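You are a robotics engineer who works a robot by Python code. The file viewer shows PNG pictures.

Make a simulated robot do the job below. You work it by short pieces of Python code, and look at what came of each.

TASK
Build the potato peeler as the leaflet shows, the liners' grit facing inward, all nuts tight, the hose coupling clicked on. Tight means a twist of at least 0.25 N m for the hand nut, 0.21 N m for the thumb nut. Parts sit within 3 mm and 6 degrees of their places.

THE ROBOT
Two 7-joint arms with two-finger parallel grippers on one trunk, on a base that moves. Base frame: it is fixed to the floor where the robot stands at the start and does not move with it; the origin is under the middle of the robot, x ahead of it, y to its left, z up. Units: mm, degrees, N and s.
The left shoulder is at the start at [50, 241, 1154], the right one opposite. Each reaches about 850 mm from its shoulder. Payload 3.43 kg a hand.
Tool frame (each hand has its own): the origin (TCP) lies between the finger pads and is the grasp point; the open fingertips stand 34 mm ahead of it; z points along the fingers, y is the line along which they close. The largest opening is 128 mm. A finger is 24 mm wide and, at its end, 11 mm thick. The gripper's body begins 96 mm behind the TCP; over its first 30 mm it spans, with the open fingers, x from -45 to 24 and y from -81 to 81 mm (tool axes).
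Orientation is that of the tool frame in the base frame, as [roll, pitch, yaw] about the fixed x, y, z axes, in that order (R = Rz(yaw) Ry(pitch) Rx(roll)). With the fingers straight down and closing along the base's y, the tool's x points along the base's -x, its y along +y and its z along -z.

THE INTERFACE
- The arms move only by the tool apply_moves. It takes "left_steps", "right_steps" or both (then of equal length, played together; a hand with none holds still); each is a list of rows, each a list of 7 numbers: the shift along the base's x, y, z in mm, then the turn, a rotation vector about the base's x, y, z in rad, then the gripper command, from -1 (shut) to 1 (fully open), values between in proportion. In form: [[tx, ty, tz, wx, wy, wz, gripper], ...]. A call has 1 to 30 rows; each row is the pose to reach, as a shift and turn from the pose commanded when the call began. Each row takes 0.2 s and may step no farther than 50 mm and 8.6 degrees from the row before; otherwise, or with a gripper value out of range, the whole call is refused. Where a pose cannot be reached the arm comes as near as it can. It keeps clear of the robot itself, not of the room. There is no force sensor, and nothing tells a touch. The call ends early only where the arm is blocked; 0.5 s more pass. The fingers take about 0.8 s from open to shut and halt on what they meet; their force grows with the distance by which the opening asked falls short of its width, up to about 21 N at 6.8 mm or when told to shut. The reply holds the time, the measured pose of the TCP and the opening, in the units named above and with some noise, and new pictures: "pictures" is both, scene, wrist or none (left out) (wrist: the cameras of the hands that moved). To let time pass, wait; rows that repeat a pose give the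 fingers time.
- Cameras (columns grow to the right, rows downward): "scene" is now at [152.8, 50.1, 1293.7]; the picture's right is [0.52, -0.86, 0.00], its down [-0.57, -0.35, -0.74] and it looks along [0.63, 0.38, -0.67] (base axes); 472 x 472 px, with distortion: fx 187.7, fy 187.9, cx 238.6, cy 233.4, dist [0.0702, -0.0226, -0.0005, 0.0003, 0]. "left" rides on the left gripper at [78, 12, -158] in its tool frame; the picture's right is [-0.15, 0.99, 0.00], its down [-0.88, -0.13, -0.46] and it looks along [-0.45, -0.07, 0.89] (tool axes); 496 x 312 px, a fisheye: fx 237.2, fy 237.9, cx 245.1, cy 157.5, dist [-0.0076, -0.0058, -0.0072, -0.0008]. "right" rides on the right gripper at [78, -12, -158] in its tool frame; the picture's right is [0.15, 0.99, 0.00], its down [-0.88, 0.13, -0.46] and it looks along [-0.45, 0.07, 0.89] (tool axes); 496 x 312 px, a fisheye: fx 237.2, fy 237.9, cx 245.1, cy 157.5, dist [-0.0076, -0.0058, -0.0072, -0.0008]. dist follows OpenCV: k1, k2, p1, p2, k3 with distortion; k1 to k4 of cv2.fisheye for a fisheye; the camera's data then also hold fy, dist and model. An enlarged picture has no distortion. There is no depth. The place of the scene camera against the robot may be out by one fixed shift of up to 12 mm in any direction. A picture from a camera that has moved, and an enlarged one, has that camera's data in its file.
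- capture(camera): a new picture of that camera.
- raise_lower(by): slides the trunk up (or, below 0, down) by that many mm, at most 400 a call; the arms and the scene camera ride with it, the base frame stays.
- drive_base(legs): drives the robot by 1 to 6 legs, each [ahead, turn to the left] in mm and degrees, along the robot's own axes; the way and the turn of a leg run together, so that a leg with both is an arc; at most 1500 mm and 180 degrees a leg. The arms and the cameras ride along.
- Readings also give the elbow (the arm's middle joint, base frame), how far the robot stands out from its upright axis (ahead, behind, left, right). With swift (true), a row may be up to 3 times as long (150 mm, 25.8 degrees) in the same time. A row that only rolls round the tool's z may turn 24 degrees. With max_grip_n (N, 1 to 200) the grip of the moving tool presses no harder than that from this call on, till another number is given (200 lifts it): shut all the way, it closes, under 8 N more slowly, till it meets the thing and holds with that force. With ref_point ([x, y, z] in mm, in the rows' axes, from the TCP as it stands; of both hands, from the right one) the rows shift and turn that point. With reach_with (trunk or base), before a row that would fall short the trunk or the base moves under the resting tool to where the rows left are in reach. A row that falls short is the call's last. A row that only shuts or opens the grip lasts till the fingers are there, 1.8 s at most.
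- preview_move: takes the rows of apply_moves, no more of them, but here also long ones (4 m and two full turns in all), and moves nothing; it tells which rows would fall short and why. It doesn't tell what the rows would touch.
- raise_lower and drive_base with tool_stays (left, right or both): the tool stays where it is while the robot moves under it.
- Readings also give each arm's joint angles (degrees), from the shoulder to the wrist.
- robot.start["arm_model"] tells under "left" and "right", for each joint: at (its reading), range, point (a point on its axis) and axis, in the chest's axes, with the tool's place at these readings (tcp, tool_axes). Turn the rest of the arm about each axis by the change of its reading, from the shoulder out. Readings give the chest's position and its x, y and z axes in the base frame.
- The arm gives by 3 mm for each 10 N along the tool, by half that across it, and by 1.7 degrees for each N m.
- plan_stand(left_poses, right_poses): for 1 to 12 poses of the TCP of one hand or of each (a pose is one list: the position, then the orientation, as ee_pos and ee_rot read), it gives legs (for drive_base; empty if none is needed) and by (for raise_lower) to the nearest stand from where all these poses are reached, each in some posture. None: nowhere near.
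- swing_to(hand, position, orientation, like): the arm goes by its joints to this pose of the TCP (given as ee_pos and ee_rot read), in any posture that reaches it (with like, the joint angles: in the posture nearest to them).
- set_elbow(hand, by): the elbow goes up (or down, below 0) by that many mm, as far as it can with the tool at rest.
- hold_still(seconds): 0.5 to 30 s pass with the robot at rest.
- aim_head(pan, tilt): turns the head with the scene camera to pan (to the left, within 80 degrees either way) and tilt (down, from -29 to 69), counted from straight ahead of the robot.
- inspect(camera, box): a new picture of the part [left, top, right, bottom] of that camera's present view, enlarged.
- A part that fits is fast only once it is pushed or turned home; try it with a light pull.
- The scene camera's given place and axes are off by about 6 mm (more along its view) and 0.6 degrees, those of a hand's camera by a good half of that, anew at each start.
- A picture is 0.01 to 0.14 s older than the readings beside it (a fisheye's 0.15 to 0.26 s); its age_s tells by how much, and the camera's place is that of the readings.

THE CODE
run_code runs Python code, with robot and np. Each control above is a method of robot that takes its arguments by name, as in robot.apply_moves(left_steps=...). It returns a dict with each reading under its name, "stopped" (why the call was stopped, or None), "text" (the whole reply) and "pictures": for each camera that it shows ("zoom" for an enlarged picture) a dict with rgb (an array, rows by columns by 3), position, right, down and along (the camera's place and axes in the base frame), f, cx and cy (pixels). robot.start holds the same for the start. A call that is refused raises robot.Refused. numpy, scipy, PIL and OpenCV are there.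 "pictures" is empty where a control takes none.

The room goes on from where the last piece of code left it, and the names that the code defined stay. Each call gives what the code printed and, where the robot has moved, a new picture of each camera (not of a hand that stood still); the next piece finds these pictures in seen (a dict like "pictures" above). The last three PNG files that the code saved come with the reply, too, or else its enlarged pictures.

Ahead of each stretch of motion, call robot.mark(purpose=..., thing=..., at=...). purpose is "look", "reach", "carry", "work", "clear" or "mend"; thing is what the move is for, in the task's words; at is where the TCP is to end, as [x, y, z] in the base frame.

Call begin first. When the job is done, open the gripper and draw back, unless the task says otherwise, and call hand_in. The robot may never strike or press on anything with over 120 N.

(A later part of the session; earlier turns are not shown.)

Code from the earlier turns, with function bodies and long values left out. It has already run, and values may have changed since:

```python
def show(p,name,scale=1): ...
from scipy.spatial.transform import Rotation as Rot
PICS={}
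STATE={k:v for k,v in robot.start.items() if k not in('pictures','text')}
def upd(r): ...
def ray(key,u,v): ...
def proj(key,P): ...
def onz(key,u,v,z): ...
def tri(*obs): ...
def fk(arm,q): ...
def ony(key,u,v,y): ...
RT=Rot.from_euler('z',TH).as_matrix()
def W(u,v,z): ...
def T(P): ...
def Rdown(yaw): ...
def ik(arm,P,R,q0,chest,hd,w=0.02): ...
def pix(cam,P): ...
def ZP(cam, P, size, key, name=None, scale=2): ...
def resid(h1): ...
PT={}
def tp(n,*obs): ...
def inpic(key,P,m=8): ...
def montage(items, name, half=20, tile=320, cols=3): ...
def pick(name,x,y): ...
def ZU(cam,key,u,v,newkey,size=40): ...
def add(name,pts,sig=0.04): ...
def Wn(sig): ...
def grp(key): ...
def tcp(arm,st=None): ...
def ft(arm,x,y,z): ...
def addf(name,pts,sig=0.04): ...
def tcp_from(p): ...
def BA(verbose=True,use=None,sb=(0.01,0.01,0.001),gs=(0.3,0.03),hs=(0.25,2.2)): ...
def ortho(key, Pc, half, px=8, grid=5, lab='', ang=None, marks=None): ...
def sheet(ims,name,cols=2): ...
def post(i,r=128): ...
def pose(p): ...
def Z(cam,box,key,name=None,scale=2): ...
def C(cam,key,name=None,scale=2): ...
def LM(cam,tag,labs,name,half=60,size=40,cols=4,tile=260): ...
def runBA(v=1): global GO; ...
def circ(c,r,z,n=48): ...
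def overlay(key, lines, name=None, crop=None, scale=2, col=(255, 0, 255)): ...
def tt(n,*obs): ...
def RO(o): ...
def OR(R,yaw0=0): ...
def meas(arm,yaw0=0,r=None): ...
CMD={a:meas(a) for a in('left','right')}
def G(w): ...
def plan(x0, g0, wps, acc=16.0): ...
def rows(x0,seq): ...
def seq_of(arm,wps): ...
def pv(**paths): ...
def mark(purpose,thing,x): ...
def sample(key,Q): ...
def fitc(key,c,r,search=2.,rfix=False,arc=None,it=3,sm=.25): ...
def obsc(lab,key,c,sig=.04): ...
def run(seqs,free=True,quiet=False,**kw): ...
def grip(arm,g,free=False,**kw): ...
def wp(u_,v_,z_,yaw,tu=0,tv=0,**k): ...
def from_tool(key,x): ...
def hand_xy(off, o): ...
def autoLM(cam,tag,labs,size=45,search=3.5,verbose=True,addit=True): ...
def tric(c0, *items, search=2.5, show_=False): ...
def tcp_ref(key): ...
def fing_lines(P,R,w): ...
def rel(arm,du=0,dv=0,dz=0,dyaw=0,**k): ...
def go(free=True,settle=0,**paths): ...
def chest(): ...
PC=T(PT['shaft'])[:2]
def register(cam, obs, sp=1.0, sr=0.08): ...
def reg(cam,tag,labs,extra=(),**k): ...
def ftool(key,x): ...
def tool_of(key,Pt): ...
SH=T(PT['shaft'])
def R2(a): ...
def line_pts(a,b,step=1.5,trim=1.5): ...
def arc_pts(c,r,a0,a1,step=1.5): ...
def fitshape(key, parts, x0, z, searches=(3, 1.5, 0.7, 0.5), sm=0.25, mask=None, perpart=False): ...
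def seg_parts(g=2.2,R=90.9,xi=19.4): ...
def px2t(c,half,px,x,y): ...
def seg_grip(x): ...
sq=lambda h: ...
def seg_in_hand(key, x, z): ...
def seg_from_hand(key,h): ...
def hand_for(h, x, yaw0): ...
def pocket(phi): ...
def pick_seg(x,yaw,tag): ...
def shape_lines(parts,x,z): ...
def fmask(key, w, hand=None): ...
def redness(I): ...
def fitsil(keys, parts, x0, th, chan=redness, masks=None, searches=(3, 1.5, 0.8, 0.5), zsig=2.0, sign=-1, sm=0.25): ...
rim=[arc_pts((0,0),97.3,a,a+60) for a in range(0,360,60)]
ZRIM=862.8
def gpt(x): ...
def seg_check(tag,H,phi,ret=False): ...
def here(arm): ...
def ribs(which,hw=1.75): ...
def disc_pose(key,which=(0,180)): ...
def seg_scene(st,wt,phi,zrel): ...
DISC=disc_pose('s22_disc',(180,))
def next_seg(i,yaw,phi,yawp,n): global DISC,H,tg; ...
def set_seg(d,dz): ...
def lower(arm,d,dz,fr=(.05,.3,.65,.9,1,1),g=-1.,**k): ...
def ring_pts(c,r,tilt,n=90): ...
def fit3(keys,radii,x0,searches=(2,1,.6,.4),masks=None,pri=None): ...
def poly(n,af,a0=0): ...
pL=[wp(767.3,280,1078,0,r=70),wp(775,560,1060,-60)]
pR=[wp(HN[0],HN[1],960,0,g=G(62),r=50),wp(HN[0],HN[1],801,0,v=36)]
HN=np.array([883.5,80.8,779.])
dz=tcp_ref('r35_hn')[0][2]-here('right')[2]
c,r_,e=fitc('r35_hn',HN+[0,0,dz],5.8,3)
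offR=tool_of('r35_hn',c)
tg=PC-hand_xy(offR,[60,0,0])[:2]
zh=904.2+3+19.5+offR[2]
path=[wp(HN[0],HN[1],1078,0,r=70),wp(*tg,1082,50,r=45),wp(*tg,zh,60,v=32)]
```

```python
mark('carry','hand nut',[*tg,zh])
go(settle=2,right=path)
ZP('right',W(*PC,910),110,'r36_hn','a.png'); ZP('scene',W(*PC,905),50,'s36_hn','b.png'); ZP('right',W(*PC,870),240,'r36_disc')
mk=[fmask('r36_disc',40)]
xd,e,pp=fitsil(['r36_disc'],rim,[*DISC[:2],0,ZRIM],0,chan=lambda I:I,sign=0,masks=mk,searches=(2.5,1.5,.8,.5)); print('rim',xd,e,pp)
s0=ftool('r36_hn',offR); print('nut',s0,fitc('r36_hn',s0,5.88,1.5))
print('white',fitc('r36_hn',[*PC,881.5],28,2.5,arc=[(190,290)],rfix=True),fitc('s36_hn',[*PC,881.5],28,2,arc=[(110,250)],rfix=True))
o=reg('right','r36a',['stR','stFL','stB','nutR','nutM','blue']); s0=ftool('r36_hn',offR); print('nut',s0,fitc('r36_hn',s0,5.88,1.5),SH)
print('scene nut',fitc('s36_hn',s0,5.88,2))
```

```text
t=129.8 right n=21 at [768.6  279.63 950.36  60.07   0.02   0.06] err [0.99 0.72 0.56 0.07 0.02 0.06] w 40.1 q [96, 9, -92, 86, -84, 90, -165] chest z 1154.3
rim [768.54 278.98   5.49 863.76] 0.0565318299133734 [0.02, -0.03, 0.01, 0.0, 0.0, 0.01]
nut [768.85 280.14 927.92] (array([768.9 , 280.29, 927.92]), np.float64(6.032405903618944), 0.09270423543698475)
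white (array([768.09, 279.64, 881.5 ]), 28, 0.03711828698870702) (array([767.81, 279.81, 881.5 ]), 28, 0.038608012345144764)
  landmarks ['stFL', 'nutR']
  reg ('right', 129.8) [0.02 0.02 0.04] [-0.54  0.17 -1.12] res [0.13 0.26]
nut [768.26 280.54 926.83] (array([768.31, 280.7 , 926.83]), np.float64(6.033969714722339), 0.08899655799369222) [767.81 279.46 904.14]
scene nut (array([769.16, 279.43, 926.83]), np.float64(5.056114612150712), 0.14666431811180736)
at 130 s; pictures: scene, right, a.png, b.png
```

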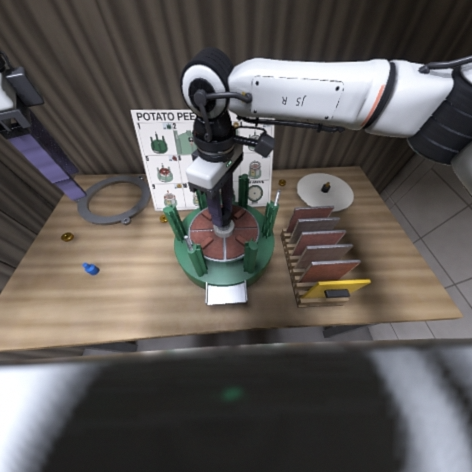

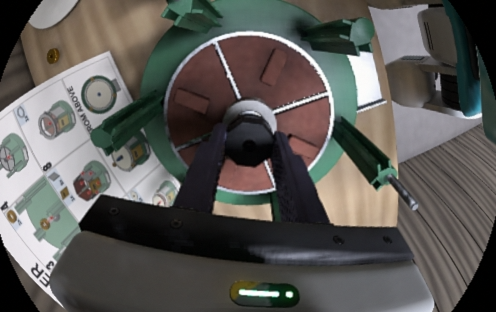

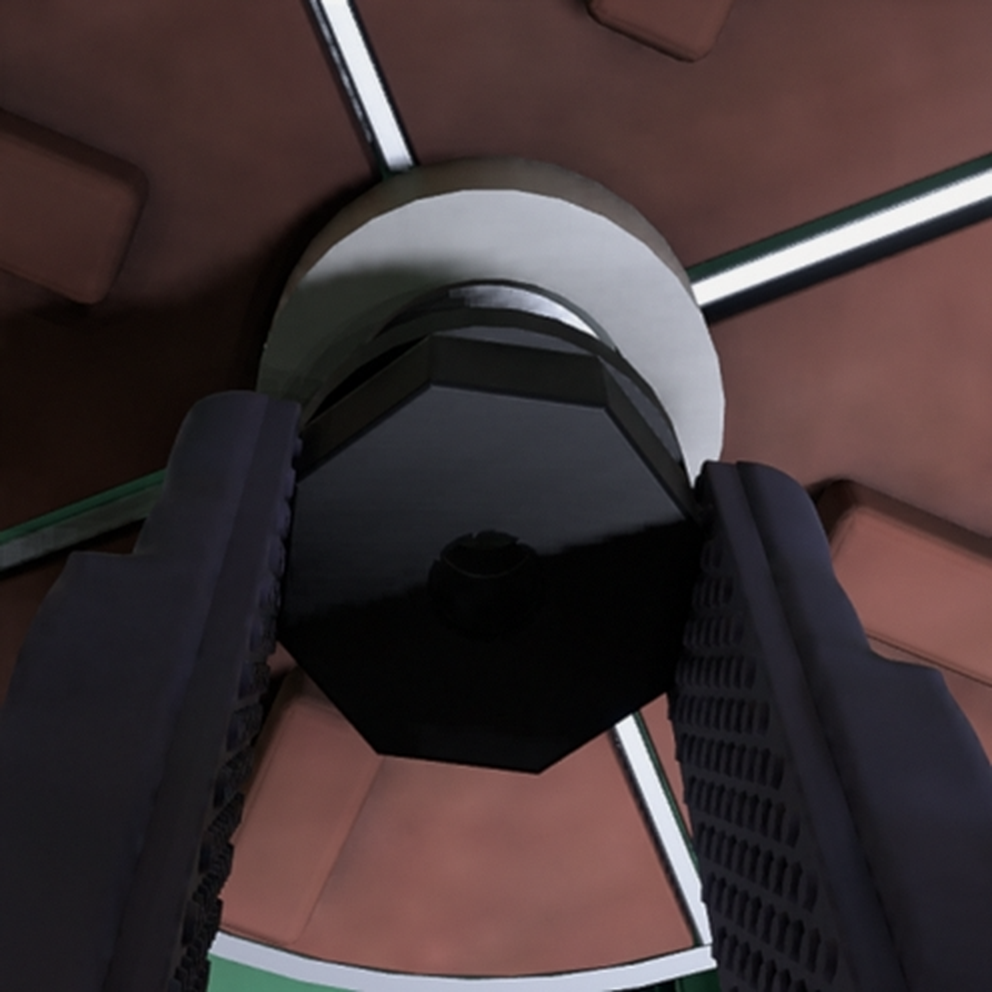

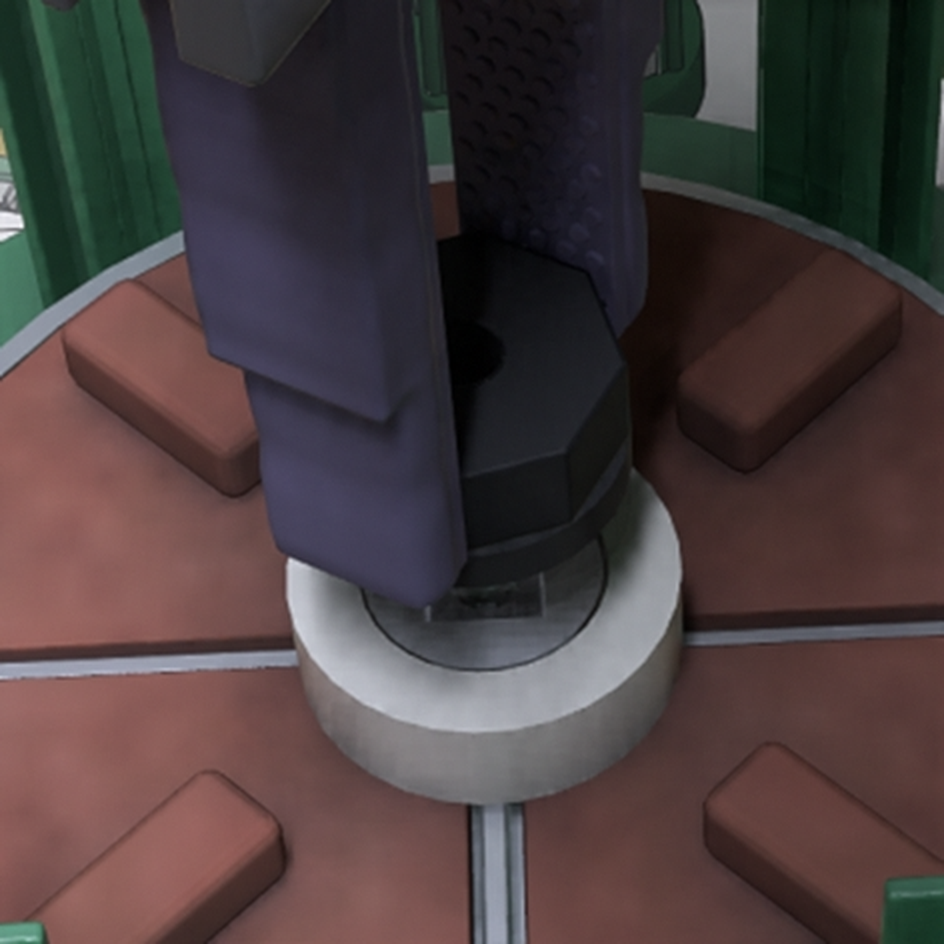

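```python
mark('work','hand nut',[*PC,943])
lower('right',[-.8,-.95],-7,fr=(.1,.5,1,1))
ZP('scene',W(*PC,905),50,'s37_hn','b.png'); ZP('right',W(*PC,910),110,'r37_hn','a.png')
def rollseq(arm,dyaw,dz=0,g=-1.,step=22.5,ramp=(.35,.75)):
    # rows that roll round the tool's axis, eased in and out
    n=max(int(np.ceil(abs(dyaw)/step-2*sum(ramp))),0); w=np.array(list(ramp)+[1]*n+list(ramp)[::-1]); f=np.cumsum(w)/w.sum()
    return [(CMD[arm]+[0,0,dz*a,dyaw*a,0,0],g) for a in f]
s=rollseq('right',-315,-1.3); print(len(s))
print(robot.preview_move(right_steps=rows(CMD['right'],s))['text'])
```

```text
t=130.7 right n=4 at [767.89 279.21 943.94  60.1    0.05   0.15] err [0.58 0.89 0.87 0.06 0.03 0.12] w 40.1 q [95, 10, -92, 86, -85, 89, -165] chest z 1154.2
16
right hand would fall short: row 10, 11, 12, 13, 14, 15, 16 (row 10: joint 7 at its end (1 is at the shoulder); short by 0.0 mm and 150.0 degrees; another posture of the arm reaches the last pose; with reach_with the robot looks for a place from which the rows are in reach)
at 131 s; pictures: scene, right, b.png, a.png
```

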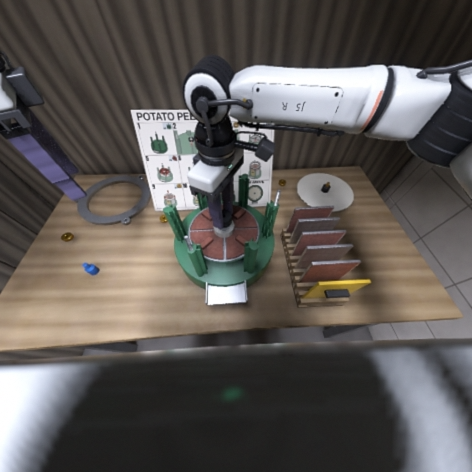

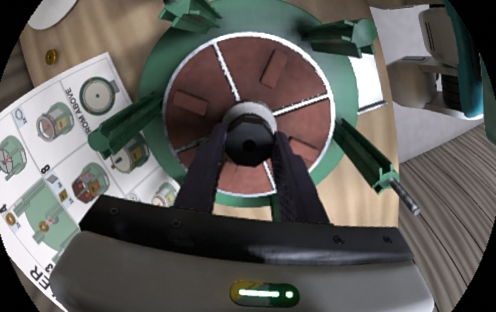

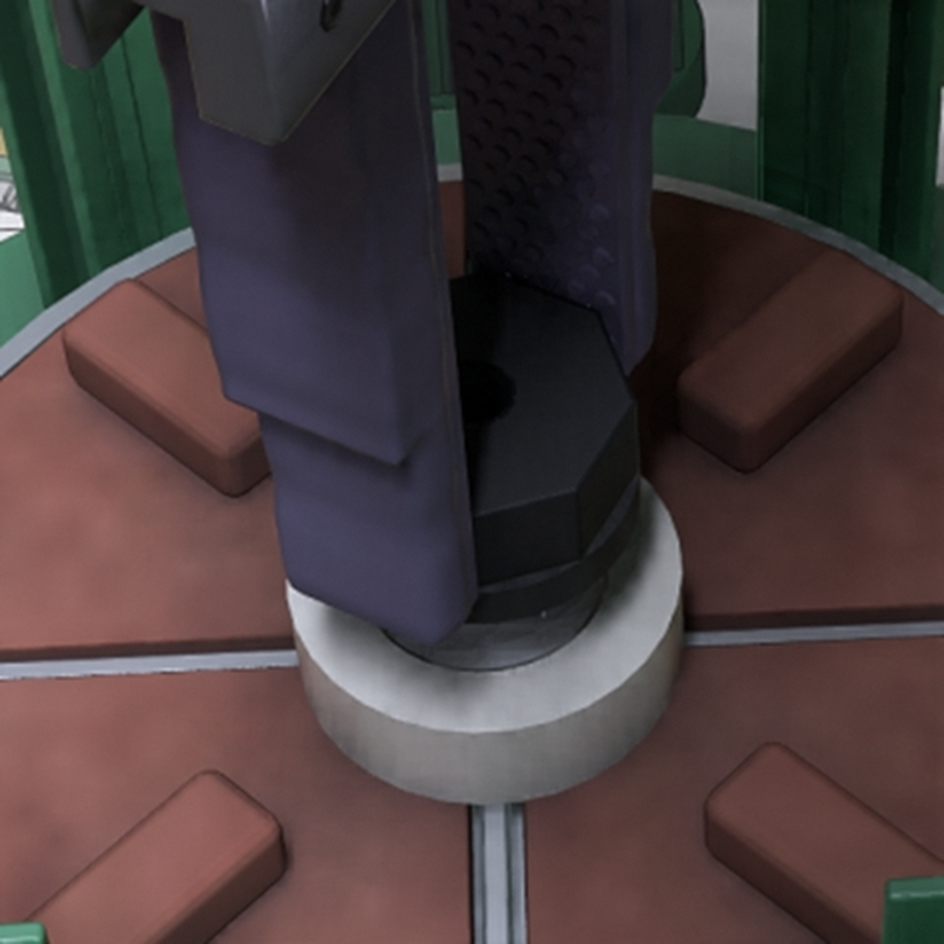

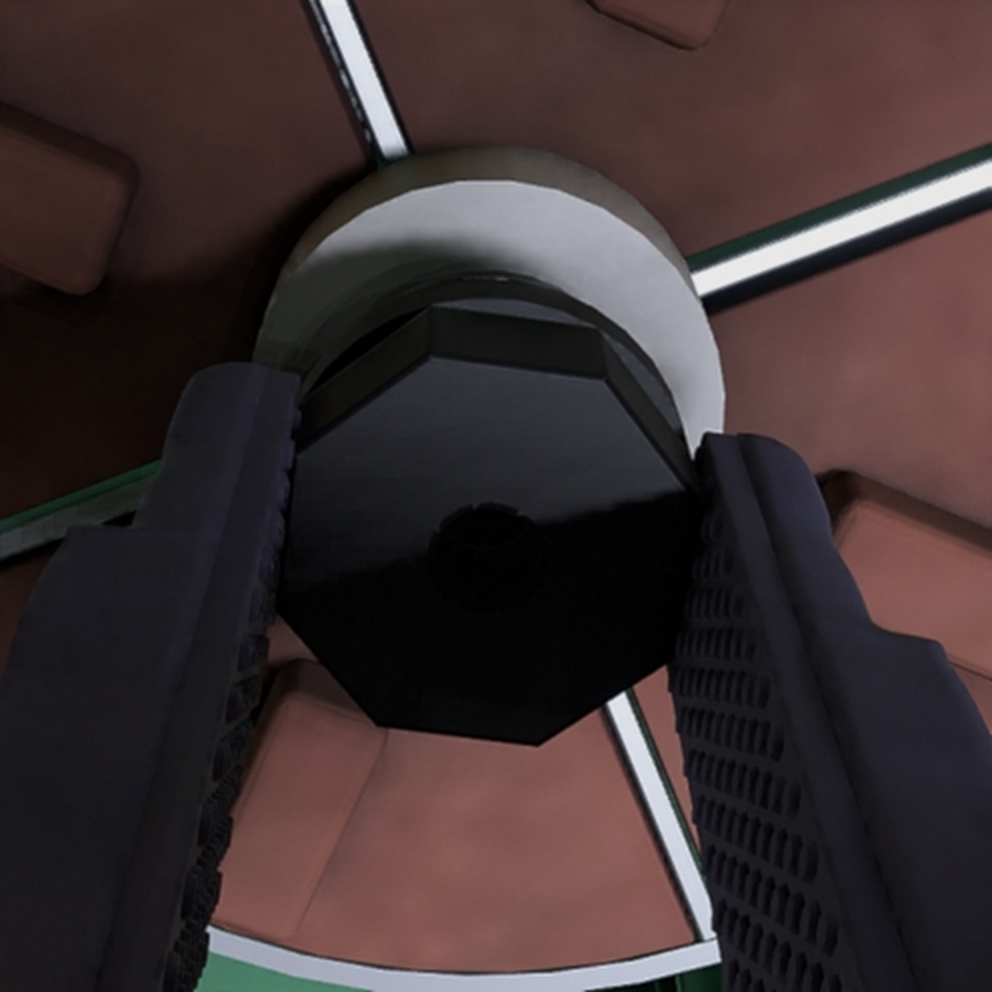

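```python
def rows(x0,seq):
    R0=RO(x0[3:]); out=[]; prev=np.zeros(3)
    for x,g in seq:
        w=Rot.from_matrix(RO(x[3:])@R0.T).as_rotvec(); n=np.linalg.norm(w)
        if n>1e-6: w=min([w*(1+2*np.pi*k/n) for k in(-1,0,1)],key=lambda a:np.linalg.norm(a-prev))
        prev=w; out.append([*map(float,RT@(x[:3]-x0[:3])),*map(float,w),float(g)])
    return out
print(robot.preview_move(right_steps=rows(CMD['right'],rollseq('right',-315,-1.3)))['text'])
def nut_z(key,c,z0,ang,n=8,af=40.3,mask=None,s=(3,1.5,.7)):
    # height of the nut's top from the scene picture, given its axis
    best=[]
    parts=poly(n,af); Pm=np.concatenate([p[0] for p in parts]); Nm=np.concatenate([p[1] for p in parts])
    for a in np.atleast_1d(ang):
        Q=Pm@R2(a).T+c; N=Nm@R2(a).T
        for z in np.arange(z0-6,z0+6,.1):
            zz=np.full(len(Q),z); w=mask(Q,zz) if mask else np.ones(len(Q))
            I=sample(key,np.stack([np.c_[Q+N*t,zz] for t in(-.3,.3)],1)); best.append((float((np.sqrt(np.linalg.norm(I[:,0]-I[:,1],axis=1))*w).sum()/w.sum()),round(z,1),a))
    return max(best)
PCS=np.array([767.6,279.8])
print(nut_z('s36_hn',PCS+[.8,.95],927,60,mask=fmask('s36_hn',40,'r36_hn')),nut_z('s37_hn',PCS,920,60,mask=fmask('s37_hn',40,'r37_hn')))
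mark('work','hand nut',[*PC,937])
lower('right',[0,0],-6,fr=(.4,.8,1,1))
ZP('scene',W(*PC,905),50,'s38_hn','b.png'); ZP('right',W(*PC,910),110,'r38_hn')
print(nut_z('s38_hn',PCS,916,60,mask=fmask('s38_hn',40,'r38_hn')))
```

```text
every row is in reach
(4.790876126289367, np.float64(927.6), np.int64(60)) (4.715390749599623, np.float64(920.6), np.int64(60))
t=131.6 right n=4 at [767.21 278.19 938.4   60.13   0.25   0.03] err [-0.1  -0.13  1.32  0.09  0.24  0.  ] w 40.1 q [95, 10, -92, 86, -85, 88, -165] chest z 1154.3
(4.2630268931388855, np.float64(915.0), np.int64(60))
at 132 s; pictures: scene, right, b.png
```

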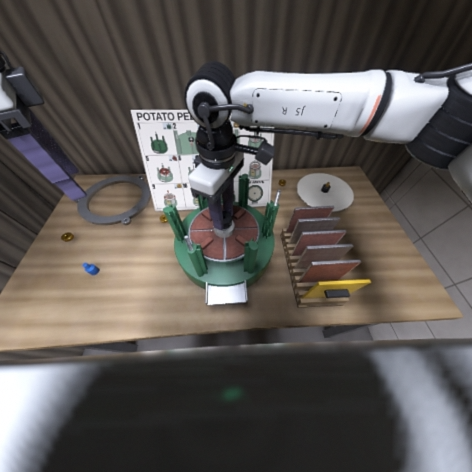

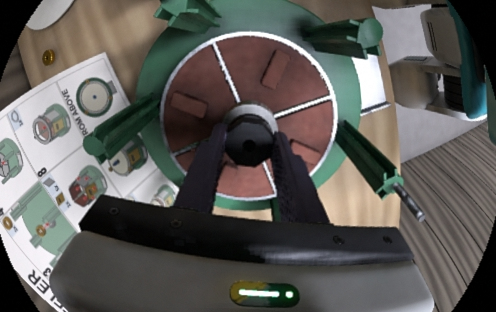

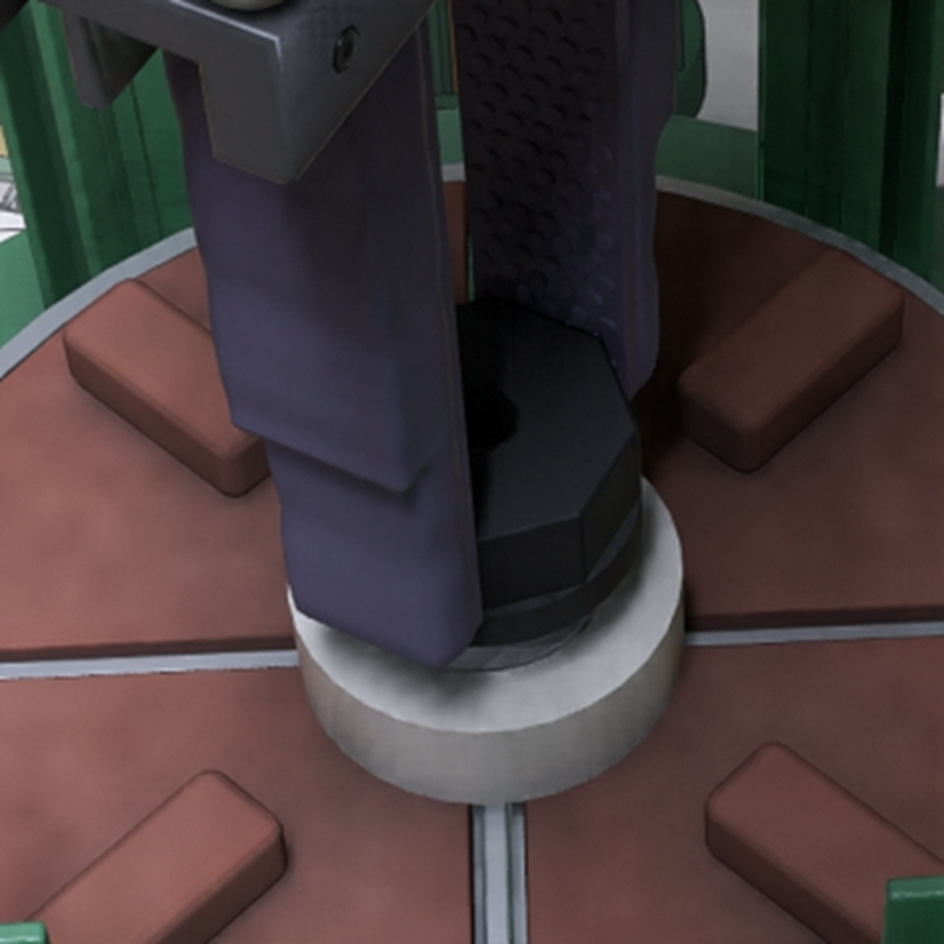

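```python
lower('right',[0,0],-5,fr=(.4,.8,1,1))
ZP('scene',W(*PC,905),50,'s39_hn','b.png'); ZP('right',W(*PC,910),110,'r39_hn','a.png')
print(nut_z('s39_hn',PCS,912,60,mask=fmask('s39_hn',40,'r39_hn')))
s0=ftool('r39_hn',offR); xs=fitsil(['r39_hn'],poly(8,40.3),[*s0[:2],60,s0[2]],0,chan=lambda I:I,sign=0,searches=(2,1.2,.6),masks=[fmask('r39_hn',40)]); print(xs,tool_of('r39_hn',xs[0][[0,1,3]]))
```

```text
t=132.5 right n=4 at [768.33 278.73 932.8   60.13   0.28   0.1 ] err [1.02 0.41 0.72 0.09 0.26 0.07] w 40.1 q [94, 10, -93, 86, -86, 88, -165] chest z 1154.3
(4.651484765789726, np.float64(910.1), np.int64(60))
(array([768.5 , 279.97,  60.2 , 910.92]), 0.0535702240396188, [-0.05, 0.05, None, -0.09, 0.06, -0.1, None, 0.05]) [-0.69  0.   22.37]
at 133 s; pictures: scene, right, b.png, a.png
```

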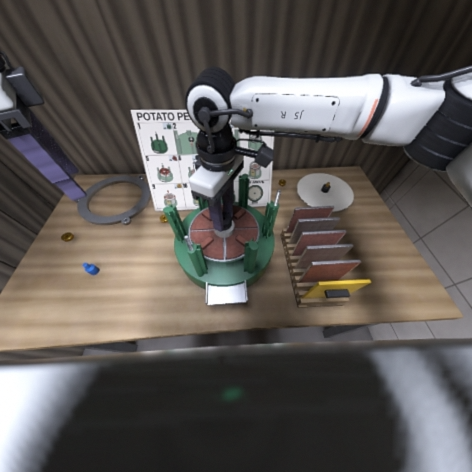

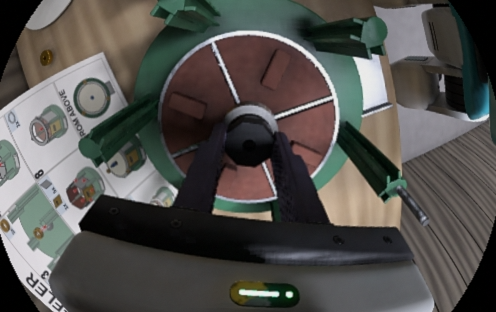

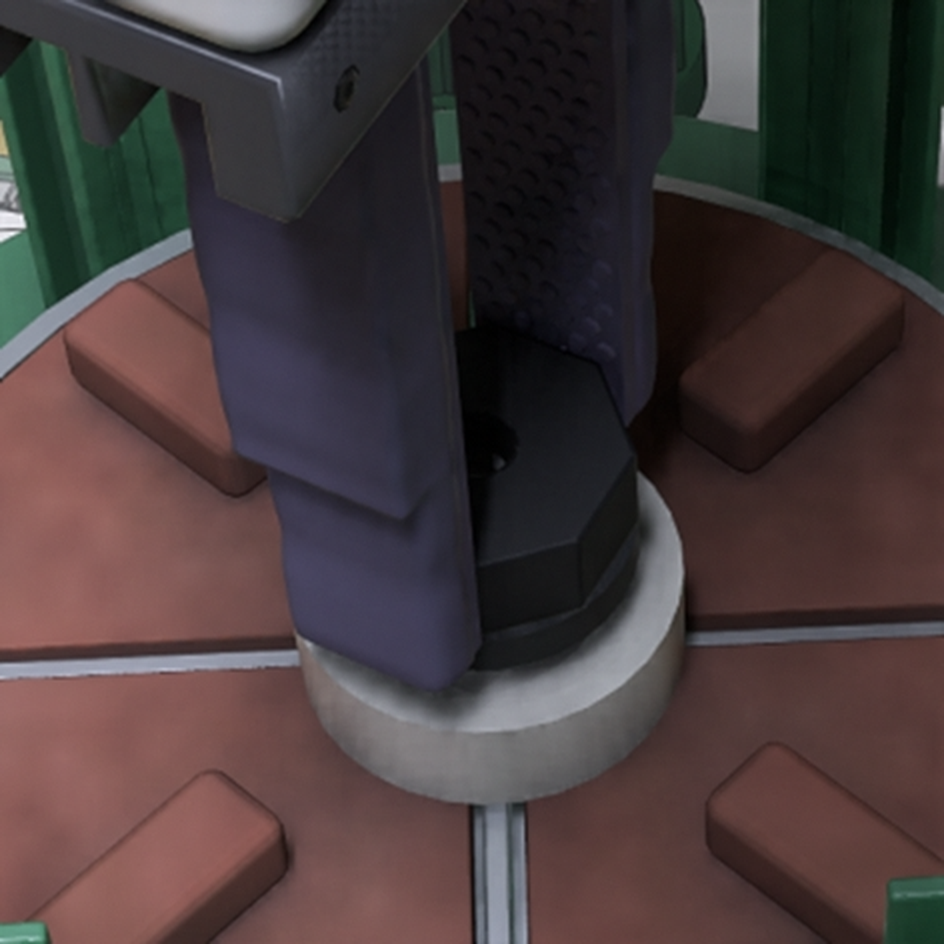

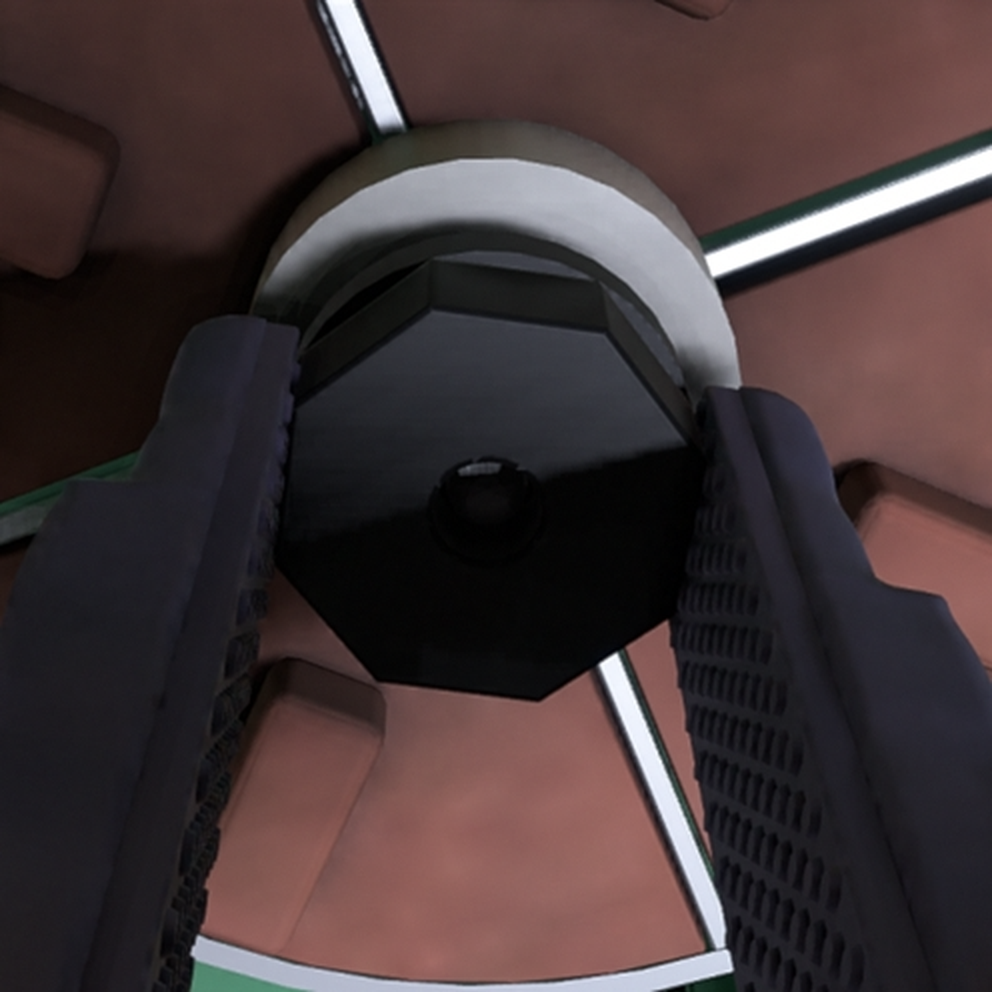

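```python
lower('right',[0,0],-6,fr=(.4,.8,1,1))
ZP('scene',W(*PC,900),50,'s40_hn','b.png'); ZP('right',W(*PC,905),110,'r40_hn','a.png')
print(nut_z('s40_hn',PCS,906,60,mask=fmask('s40_hn',40,'r40_hn')))
s0=ftool('r40_hn',offR); xs=fitsil(['r40_hn'],poly(8,40.3),[*s0[:2],60,s0[2]],0,chan=lambda I:I,sign=0,searches=(2,1.2,.6),masks=[fmask('r40_hn',40)]); print(xs,tool_of('r40_hn',xs[0][[0,1,3]]))
```

```text
t=133.4 right n=4 at [768.23 278.74 932.79  60.12   0.27   0.09] err [0.92 0.41 6.71 0.09 0.25 0.06] w 40.1 q [94, 10, -93, 86, -86, 88, -165] chest z 1155.3
(4.606485253030604, np.float64(910.0), np.int64(60))
(array([768.41, 279.94,  60.09, 910.98]), 0.051534049768583945, [-0.05, 0.05, None, -0.06, 0.05, -0.1, None, 0.04]) [-0.67 -0.   22.3 ]
at 133 s; pictures: scene, b.png, a.png
```

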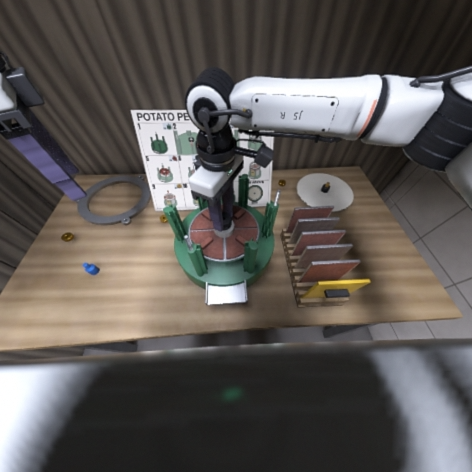

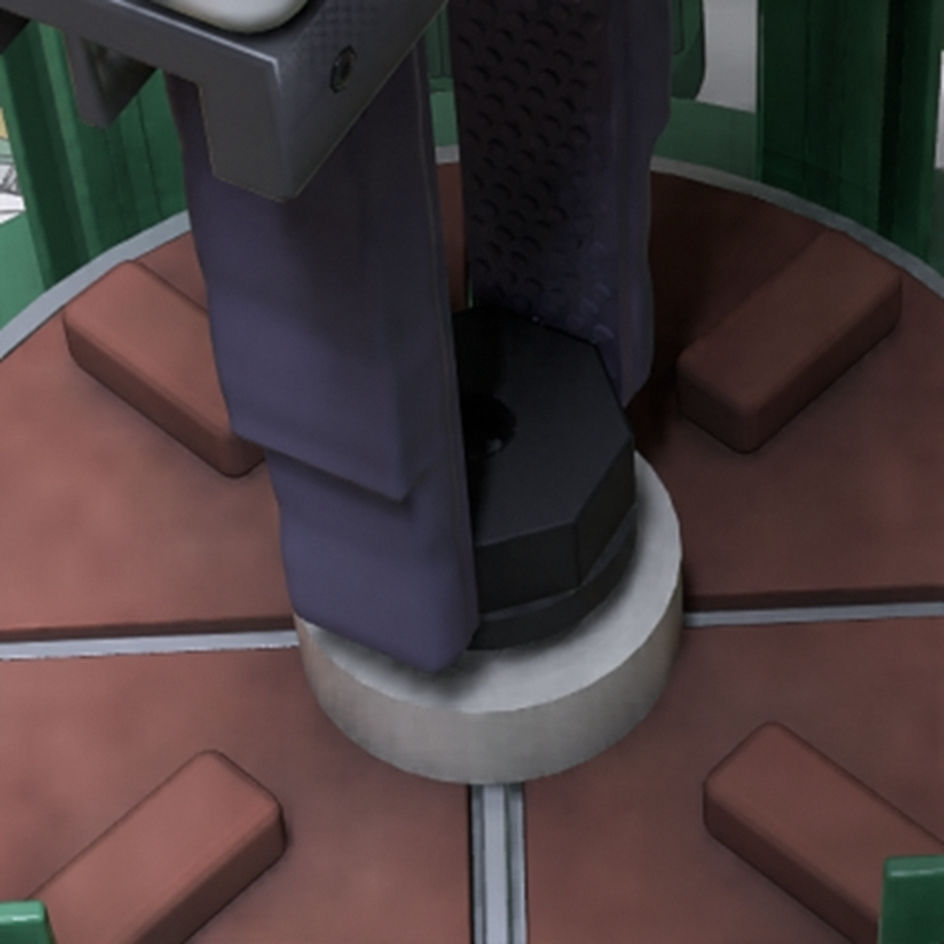

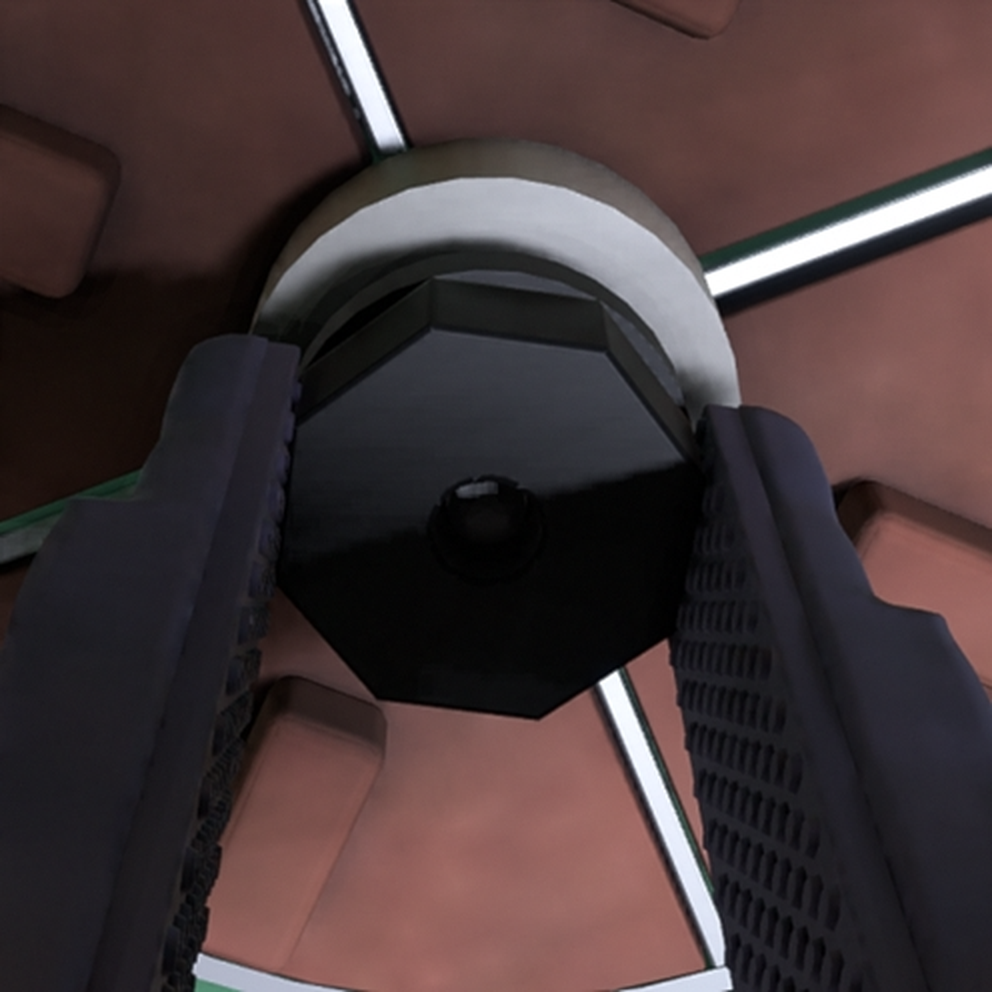

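```python
def rollseq(arm,dyaw,dz=0,g=-1.,step=22.5,ramp=(.35,.75),ecc=(0,0,0),x0=None):
    x0=CMD[arm] if x0 is None else x0
    n=max(int(np.ceil(abs(dyaw)/step-2*sum(ramp))),0); w=np.array(list(ramp)+[1]*n+list(ramp)[::-1]); f=np.cumsum(w)/w.sum()
    e0=hand_xy(ecc,[x0[3],0,0]); out=[]
    for a in f:
        e=e0-hand_xy(ecc,[x0[3]+dyaw*a,0,0]); out.append((x0+[e[0],e[1],dz*a,dyaw*a,0,0],g))
    return out
mark('work','hand nut',[*PC,931])
x1=CMD['right']+[0,0,3.5,0,0,0]
try:
    run({'right':[(x1,-1.)]+rollseq('right',-315,-1.3,ecc=(-.65,0,0),x0=x1)},free=False)
except robot.Refused as e: print('refused',e)
ZP('scene',W(*PC,900),50,'s41_hn','b.png'); ZP('right',W(*PC,905),110,'r41_hn','a.png')
print(nut_z('s41_hn',PCS,906,CMD['right'][3],mask=fmask('s41_hn',40,'r41_hn')))
```

```text
t=137.2 right n=17 at [ 766.9   279.12  931.43 -254.9     0.05    0.01] err [-0.9   0.86  3.15  0.06  0.04 -0.03] w 40.1 q [105, 8, -106, 86, -74, 77, 148] chest z 1154.3
(4.964416308403015, np.float64(908.8), np.float64(-254.95675372970672))
at 137 s; pictures: scene, right, b.png, a.png
```

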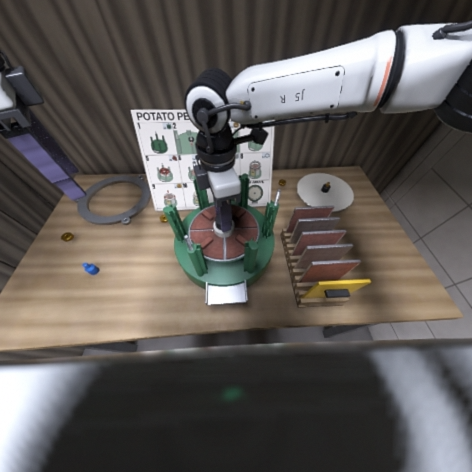

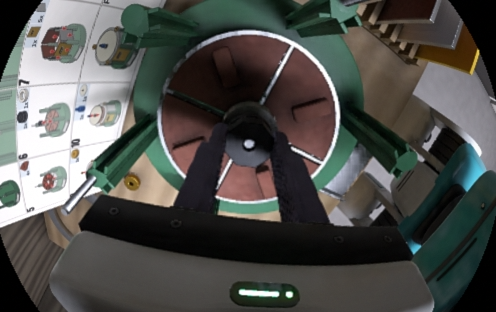

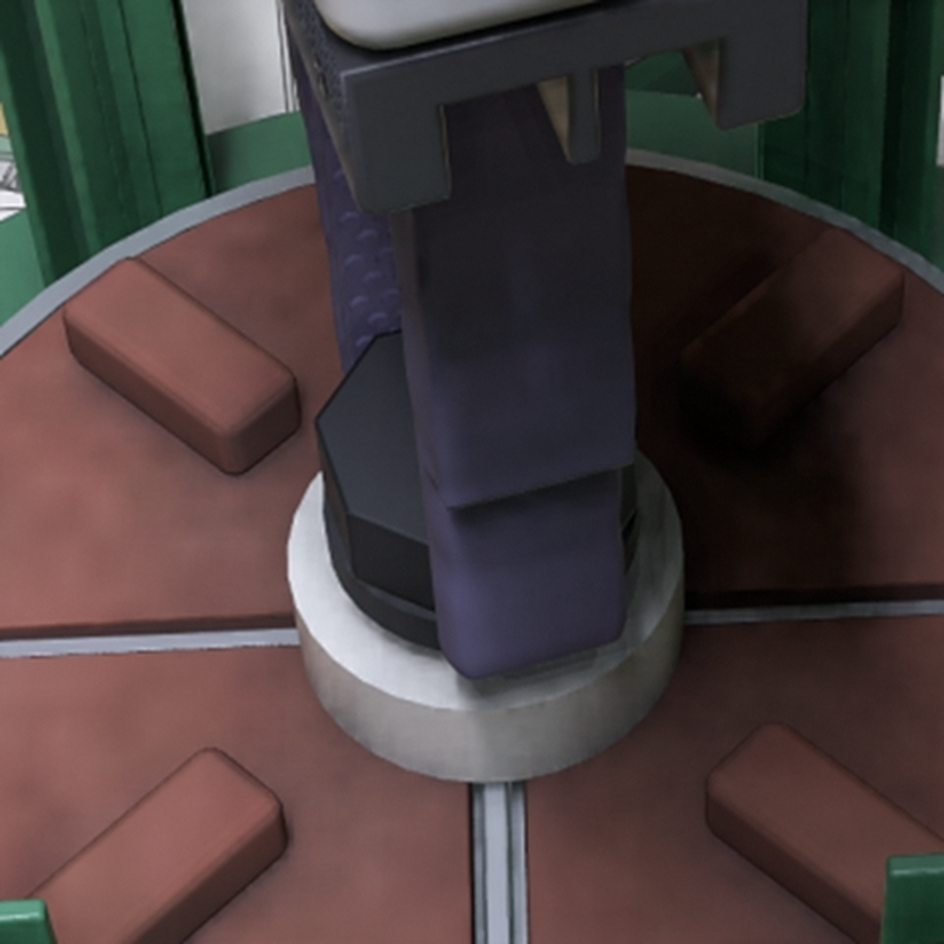

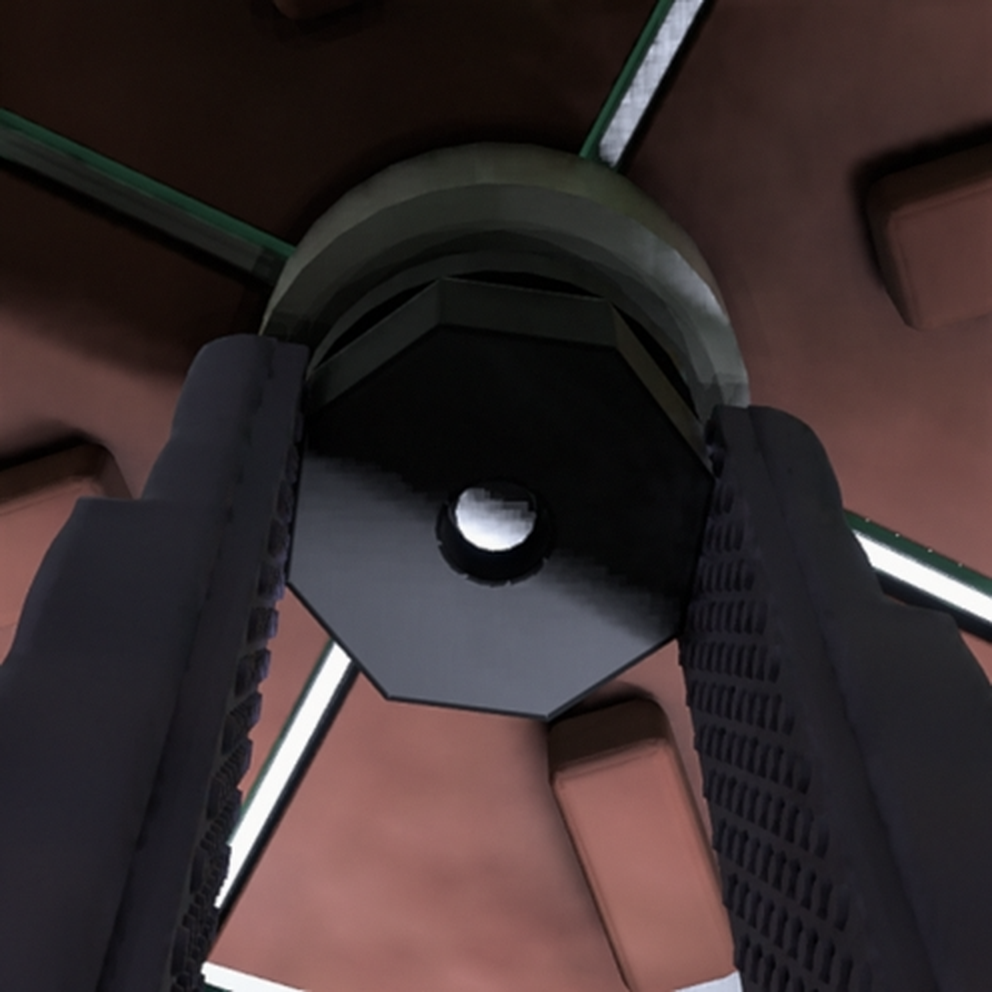

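```python
def windback(arm,dyaw,gopen,dz=0,dxy=(0,0),settle=0,quiet=True):
    grip(arm,gopen,quiet=True)
    s=rollseq(arm,dyaw,dz,g=gopen,step=23.3); n=len(s)
    s=[(x+np.array([dxy[0],dxy[1],0,0,0,0])*(i+1)/n,g) for i,(x,g) in enumerate(s)]
    return run({arm:s+[s[-1]]*settle},free=False,quiet=quiet)
mark('work','hand nut',[*PC,931])
run({'right':[(CMD['right']+[0,0,2.6,0,0,0],-1.)]},free=False,quiet=True)
e=hand_xy((-.65,0,0),[CMD['right'][3],0,0])[:2]
windback('right',315,G(54),dxy=e,settle=1,quiet=False)
def nut_in_tool(arm,tag,c,z,n,af,w,size=100):
    ZP(arm,W(c[0],c[1],z),size,tag); dz=tcp_ref(tag)[0][2]-here(arm)[2]; yaw=here(arm)[3]; mk=[fmask(tag,w)]
    x,e,pp=fitsil([tag],poly(n,af),[c[0],c[1],yaw,z+dz],0,chan=lambda I:I,sign=0,searches=(2.5,1.5,.8,.5),masks=mk,zsig=1.)
    o=tool_of(tag,x[[0,1,3]]); ya=OR(tcp_ref(tag)[1],yaw)[0]
    return o,x[2]-ya,e
o,a,e=nut_in_tool('right','r42_hn',PC,908.8,8,40.3,54); print(o,a,e); show(PICS['r42_hn'],'a.png',2)
```

```text
t=142.2 right n=17 at [768.83 279.28 932.13  60.22  -0.17  -0.01] err [ 1.2   0.39  1.25  0.19 -0.18 -0.04] w 54.0 q [94, 10, -92, 86, -87, 89, -165] chest z 1154.9
[-0.9   0.37 22.46] -0.06430616396234967 0.06313229799895122
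at 142 s; pictures: scene, right, a.png
```

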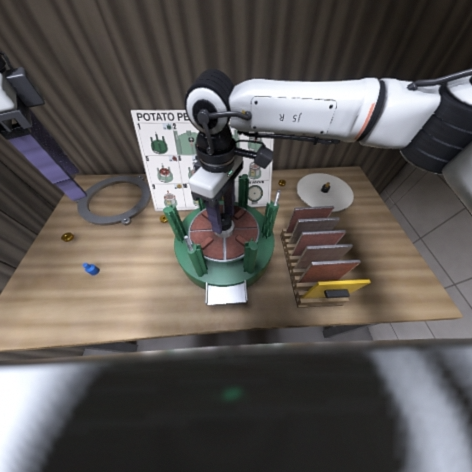

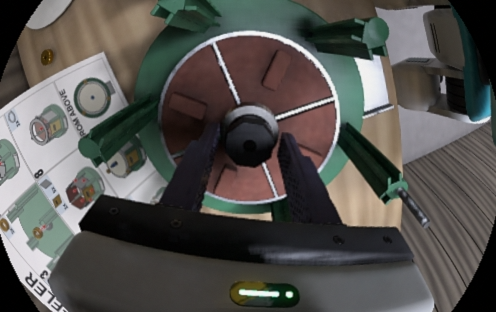

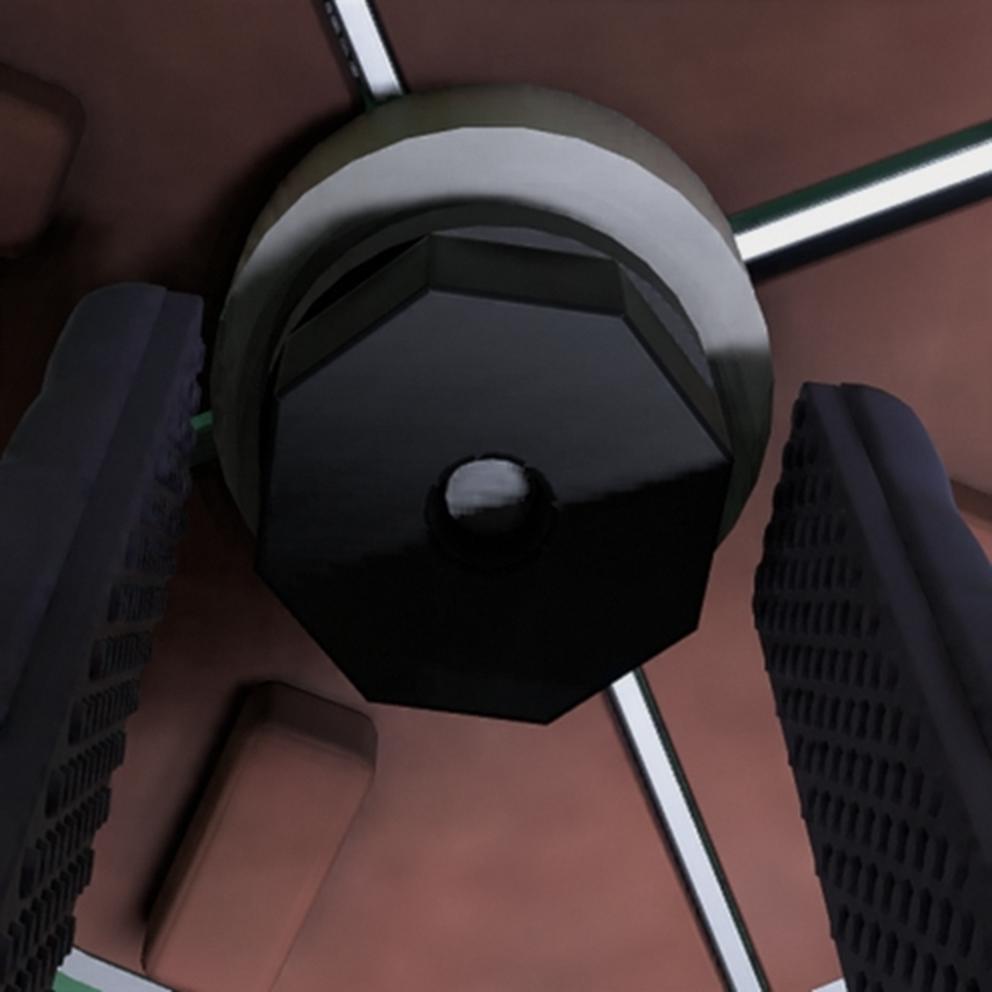

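```python
e=hand_xy((-.25,.3,0),[60,0,0])[:2]
run({'right':[(CMD['right']+[e[0],e[1],0,0,0,0],G(54))]},free=False,quiet=True)
zn=908.8
for i in range(4):
    if i: windback('right',315,G(54))
    grip('right',-1,quiet=True); w0=STATE['right_width']
    run({'right':rollseq('right',-315,-1.31,step=23.3)},free=False)
    ZP('scene',W(*PC,900),50,'s43_hn'); C('right','r43_hn')
    z_=nut_z('s43_hn',PCS,zn-1.3,CMD['right'][3],mask=fmask('s43_hn',40,'r43_hn')); print(i,'grip',w0,'top',z_[1]); 
    if abs(z_[1]-(zn-1.3))>.8 or STATE['right_width']>41: break
    zn=z_[1]
show(PICS['s43_hn'],'a.png',2)
```

```text
t=147.4 right n=16 at [ 768.18  279.29  930.09 -254.87   -0.12   -0.07] err [ 0.68  0.04  0.52  0.1  -0.14 -0.1 ] w 39.9 q [104, 8, -106, 86, -75, 78, 149] chest z 1153.4
0 grip 39.9 top 907.4
t=157.1 right n=16 at [ 767.19  279.57  927.45 -255.02   -0.14   -0.12] err [-0.31  0.31 -0.81 -0.05 -0.16 -0.15] w 40.1 q [103, 8, -105, 86, -76, 78, 149] chest z 1154.7
1 grip 40.1 top 906.3
t=166.5 right n=16 at [ 767.17  279.28  927.6  -255.2     0.03   -0.09] err [-0.32  0.03  0.65 -0.24  0.02 -0.12] w 40.2 q [103, 8, -105, 86, -76, 78, 149] chest z 1155.2
2 grip 40.2 top 904.8
t=175.6 right n=16 at [ 767.46  280.4   925.05 -254.34    0.21    0.02] err [-0.04  1.15 -0.59  0.63  0.2  -0.01] w 43.1 q [102, 8, -104, 86, -77, 78, 149] chest z 1155.8
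3 grip 39.9 top 901.3
at 176 s; pictures: scene, right, a.png
```

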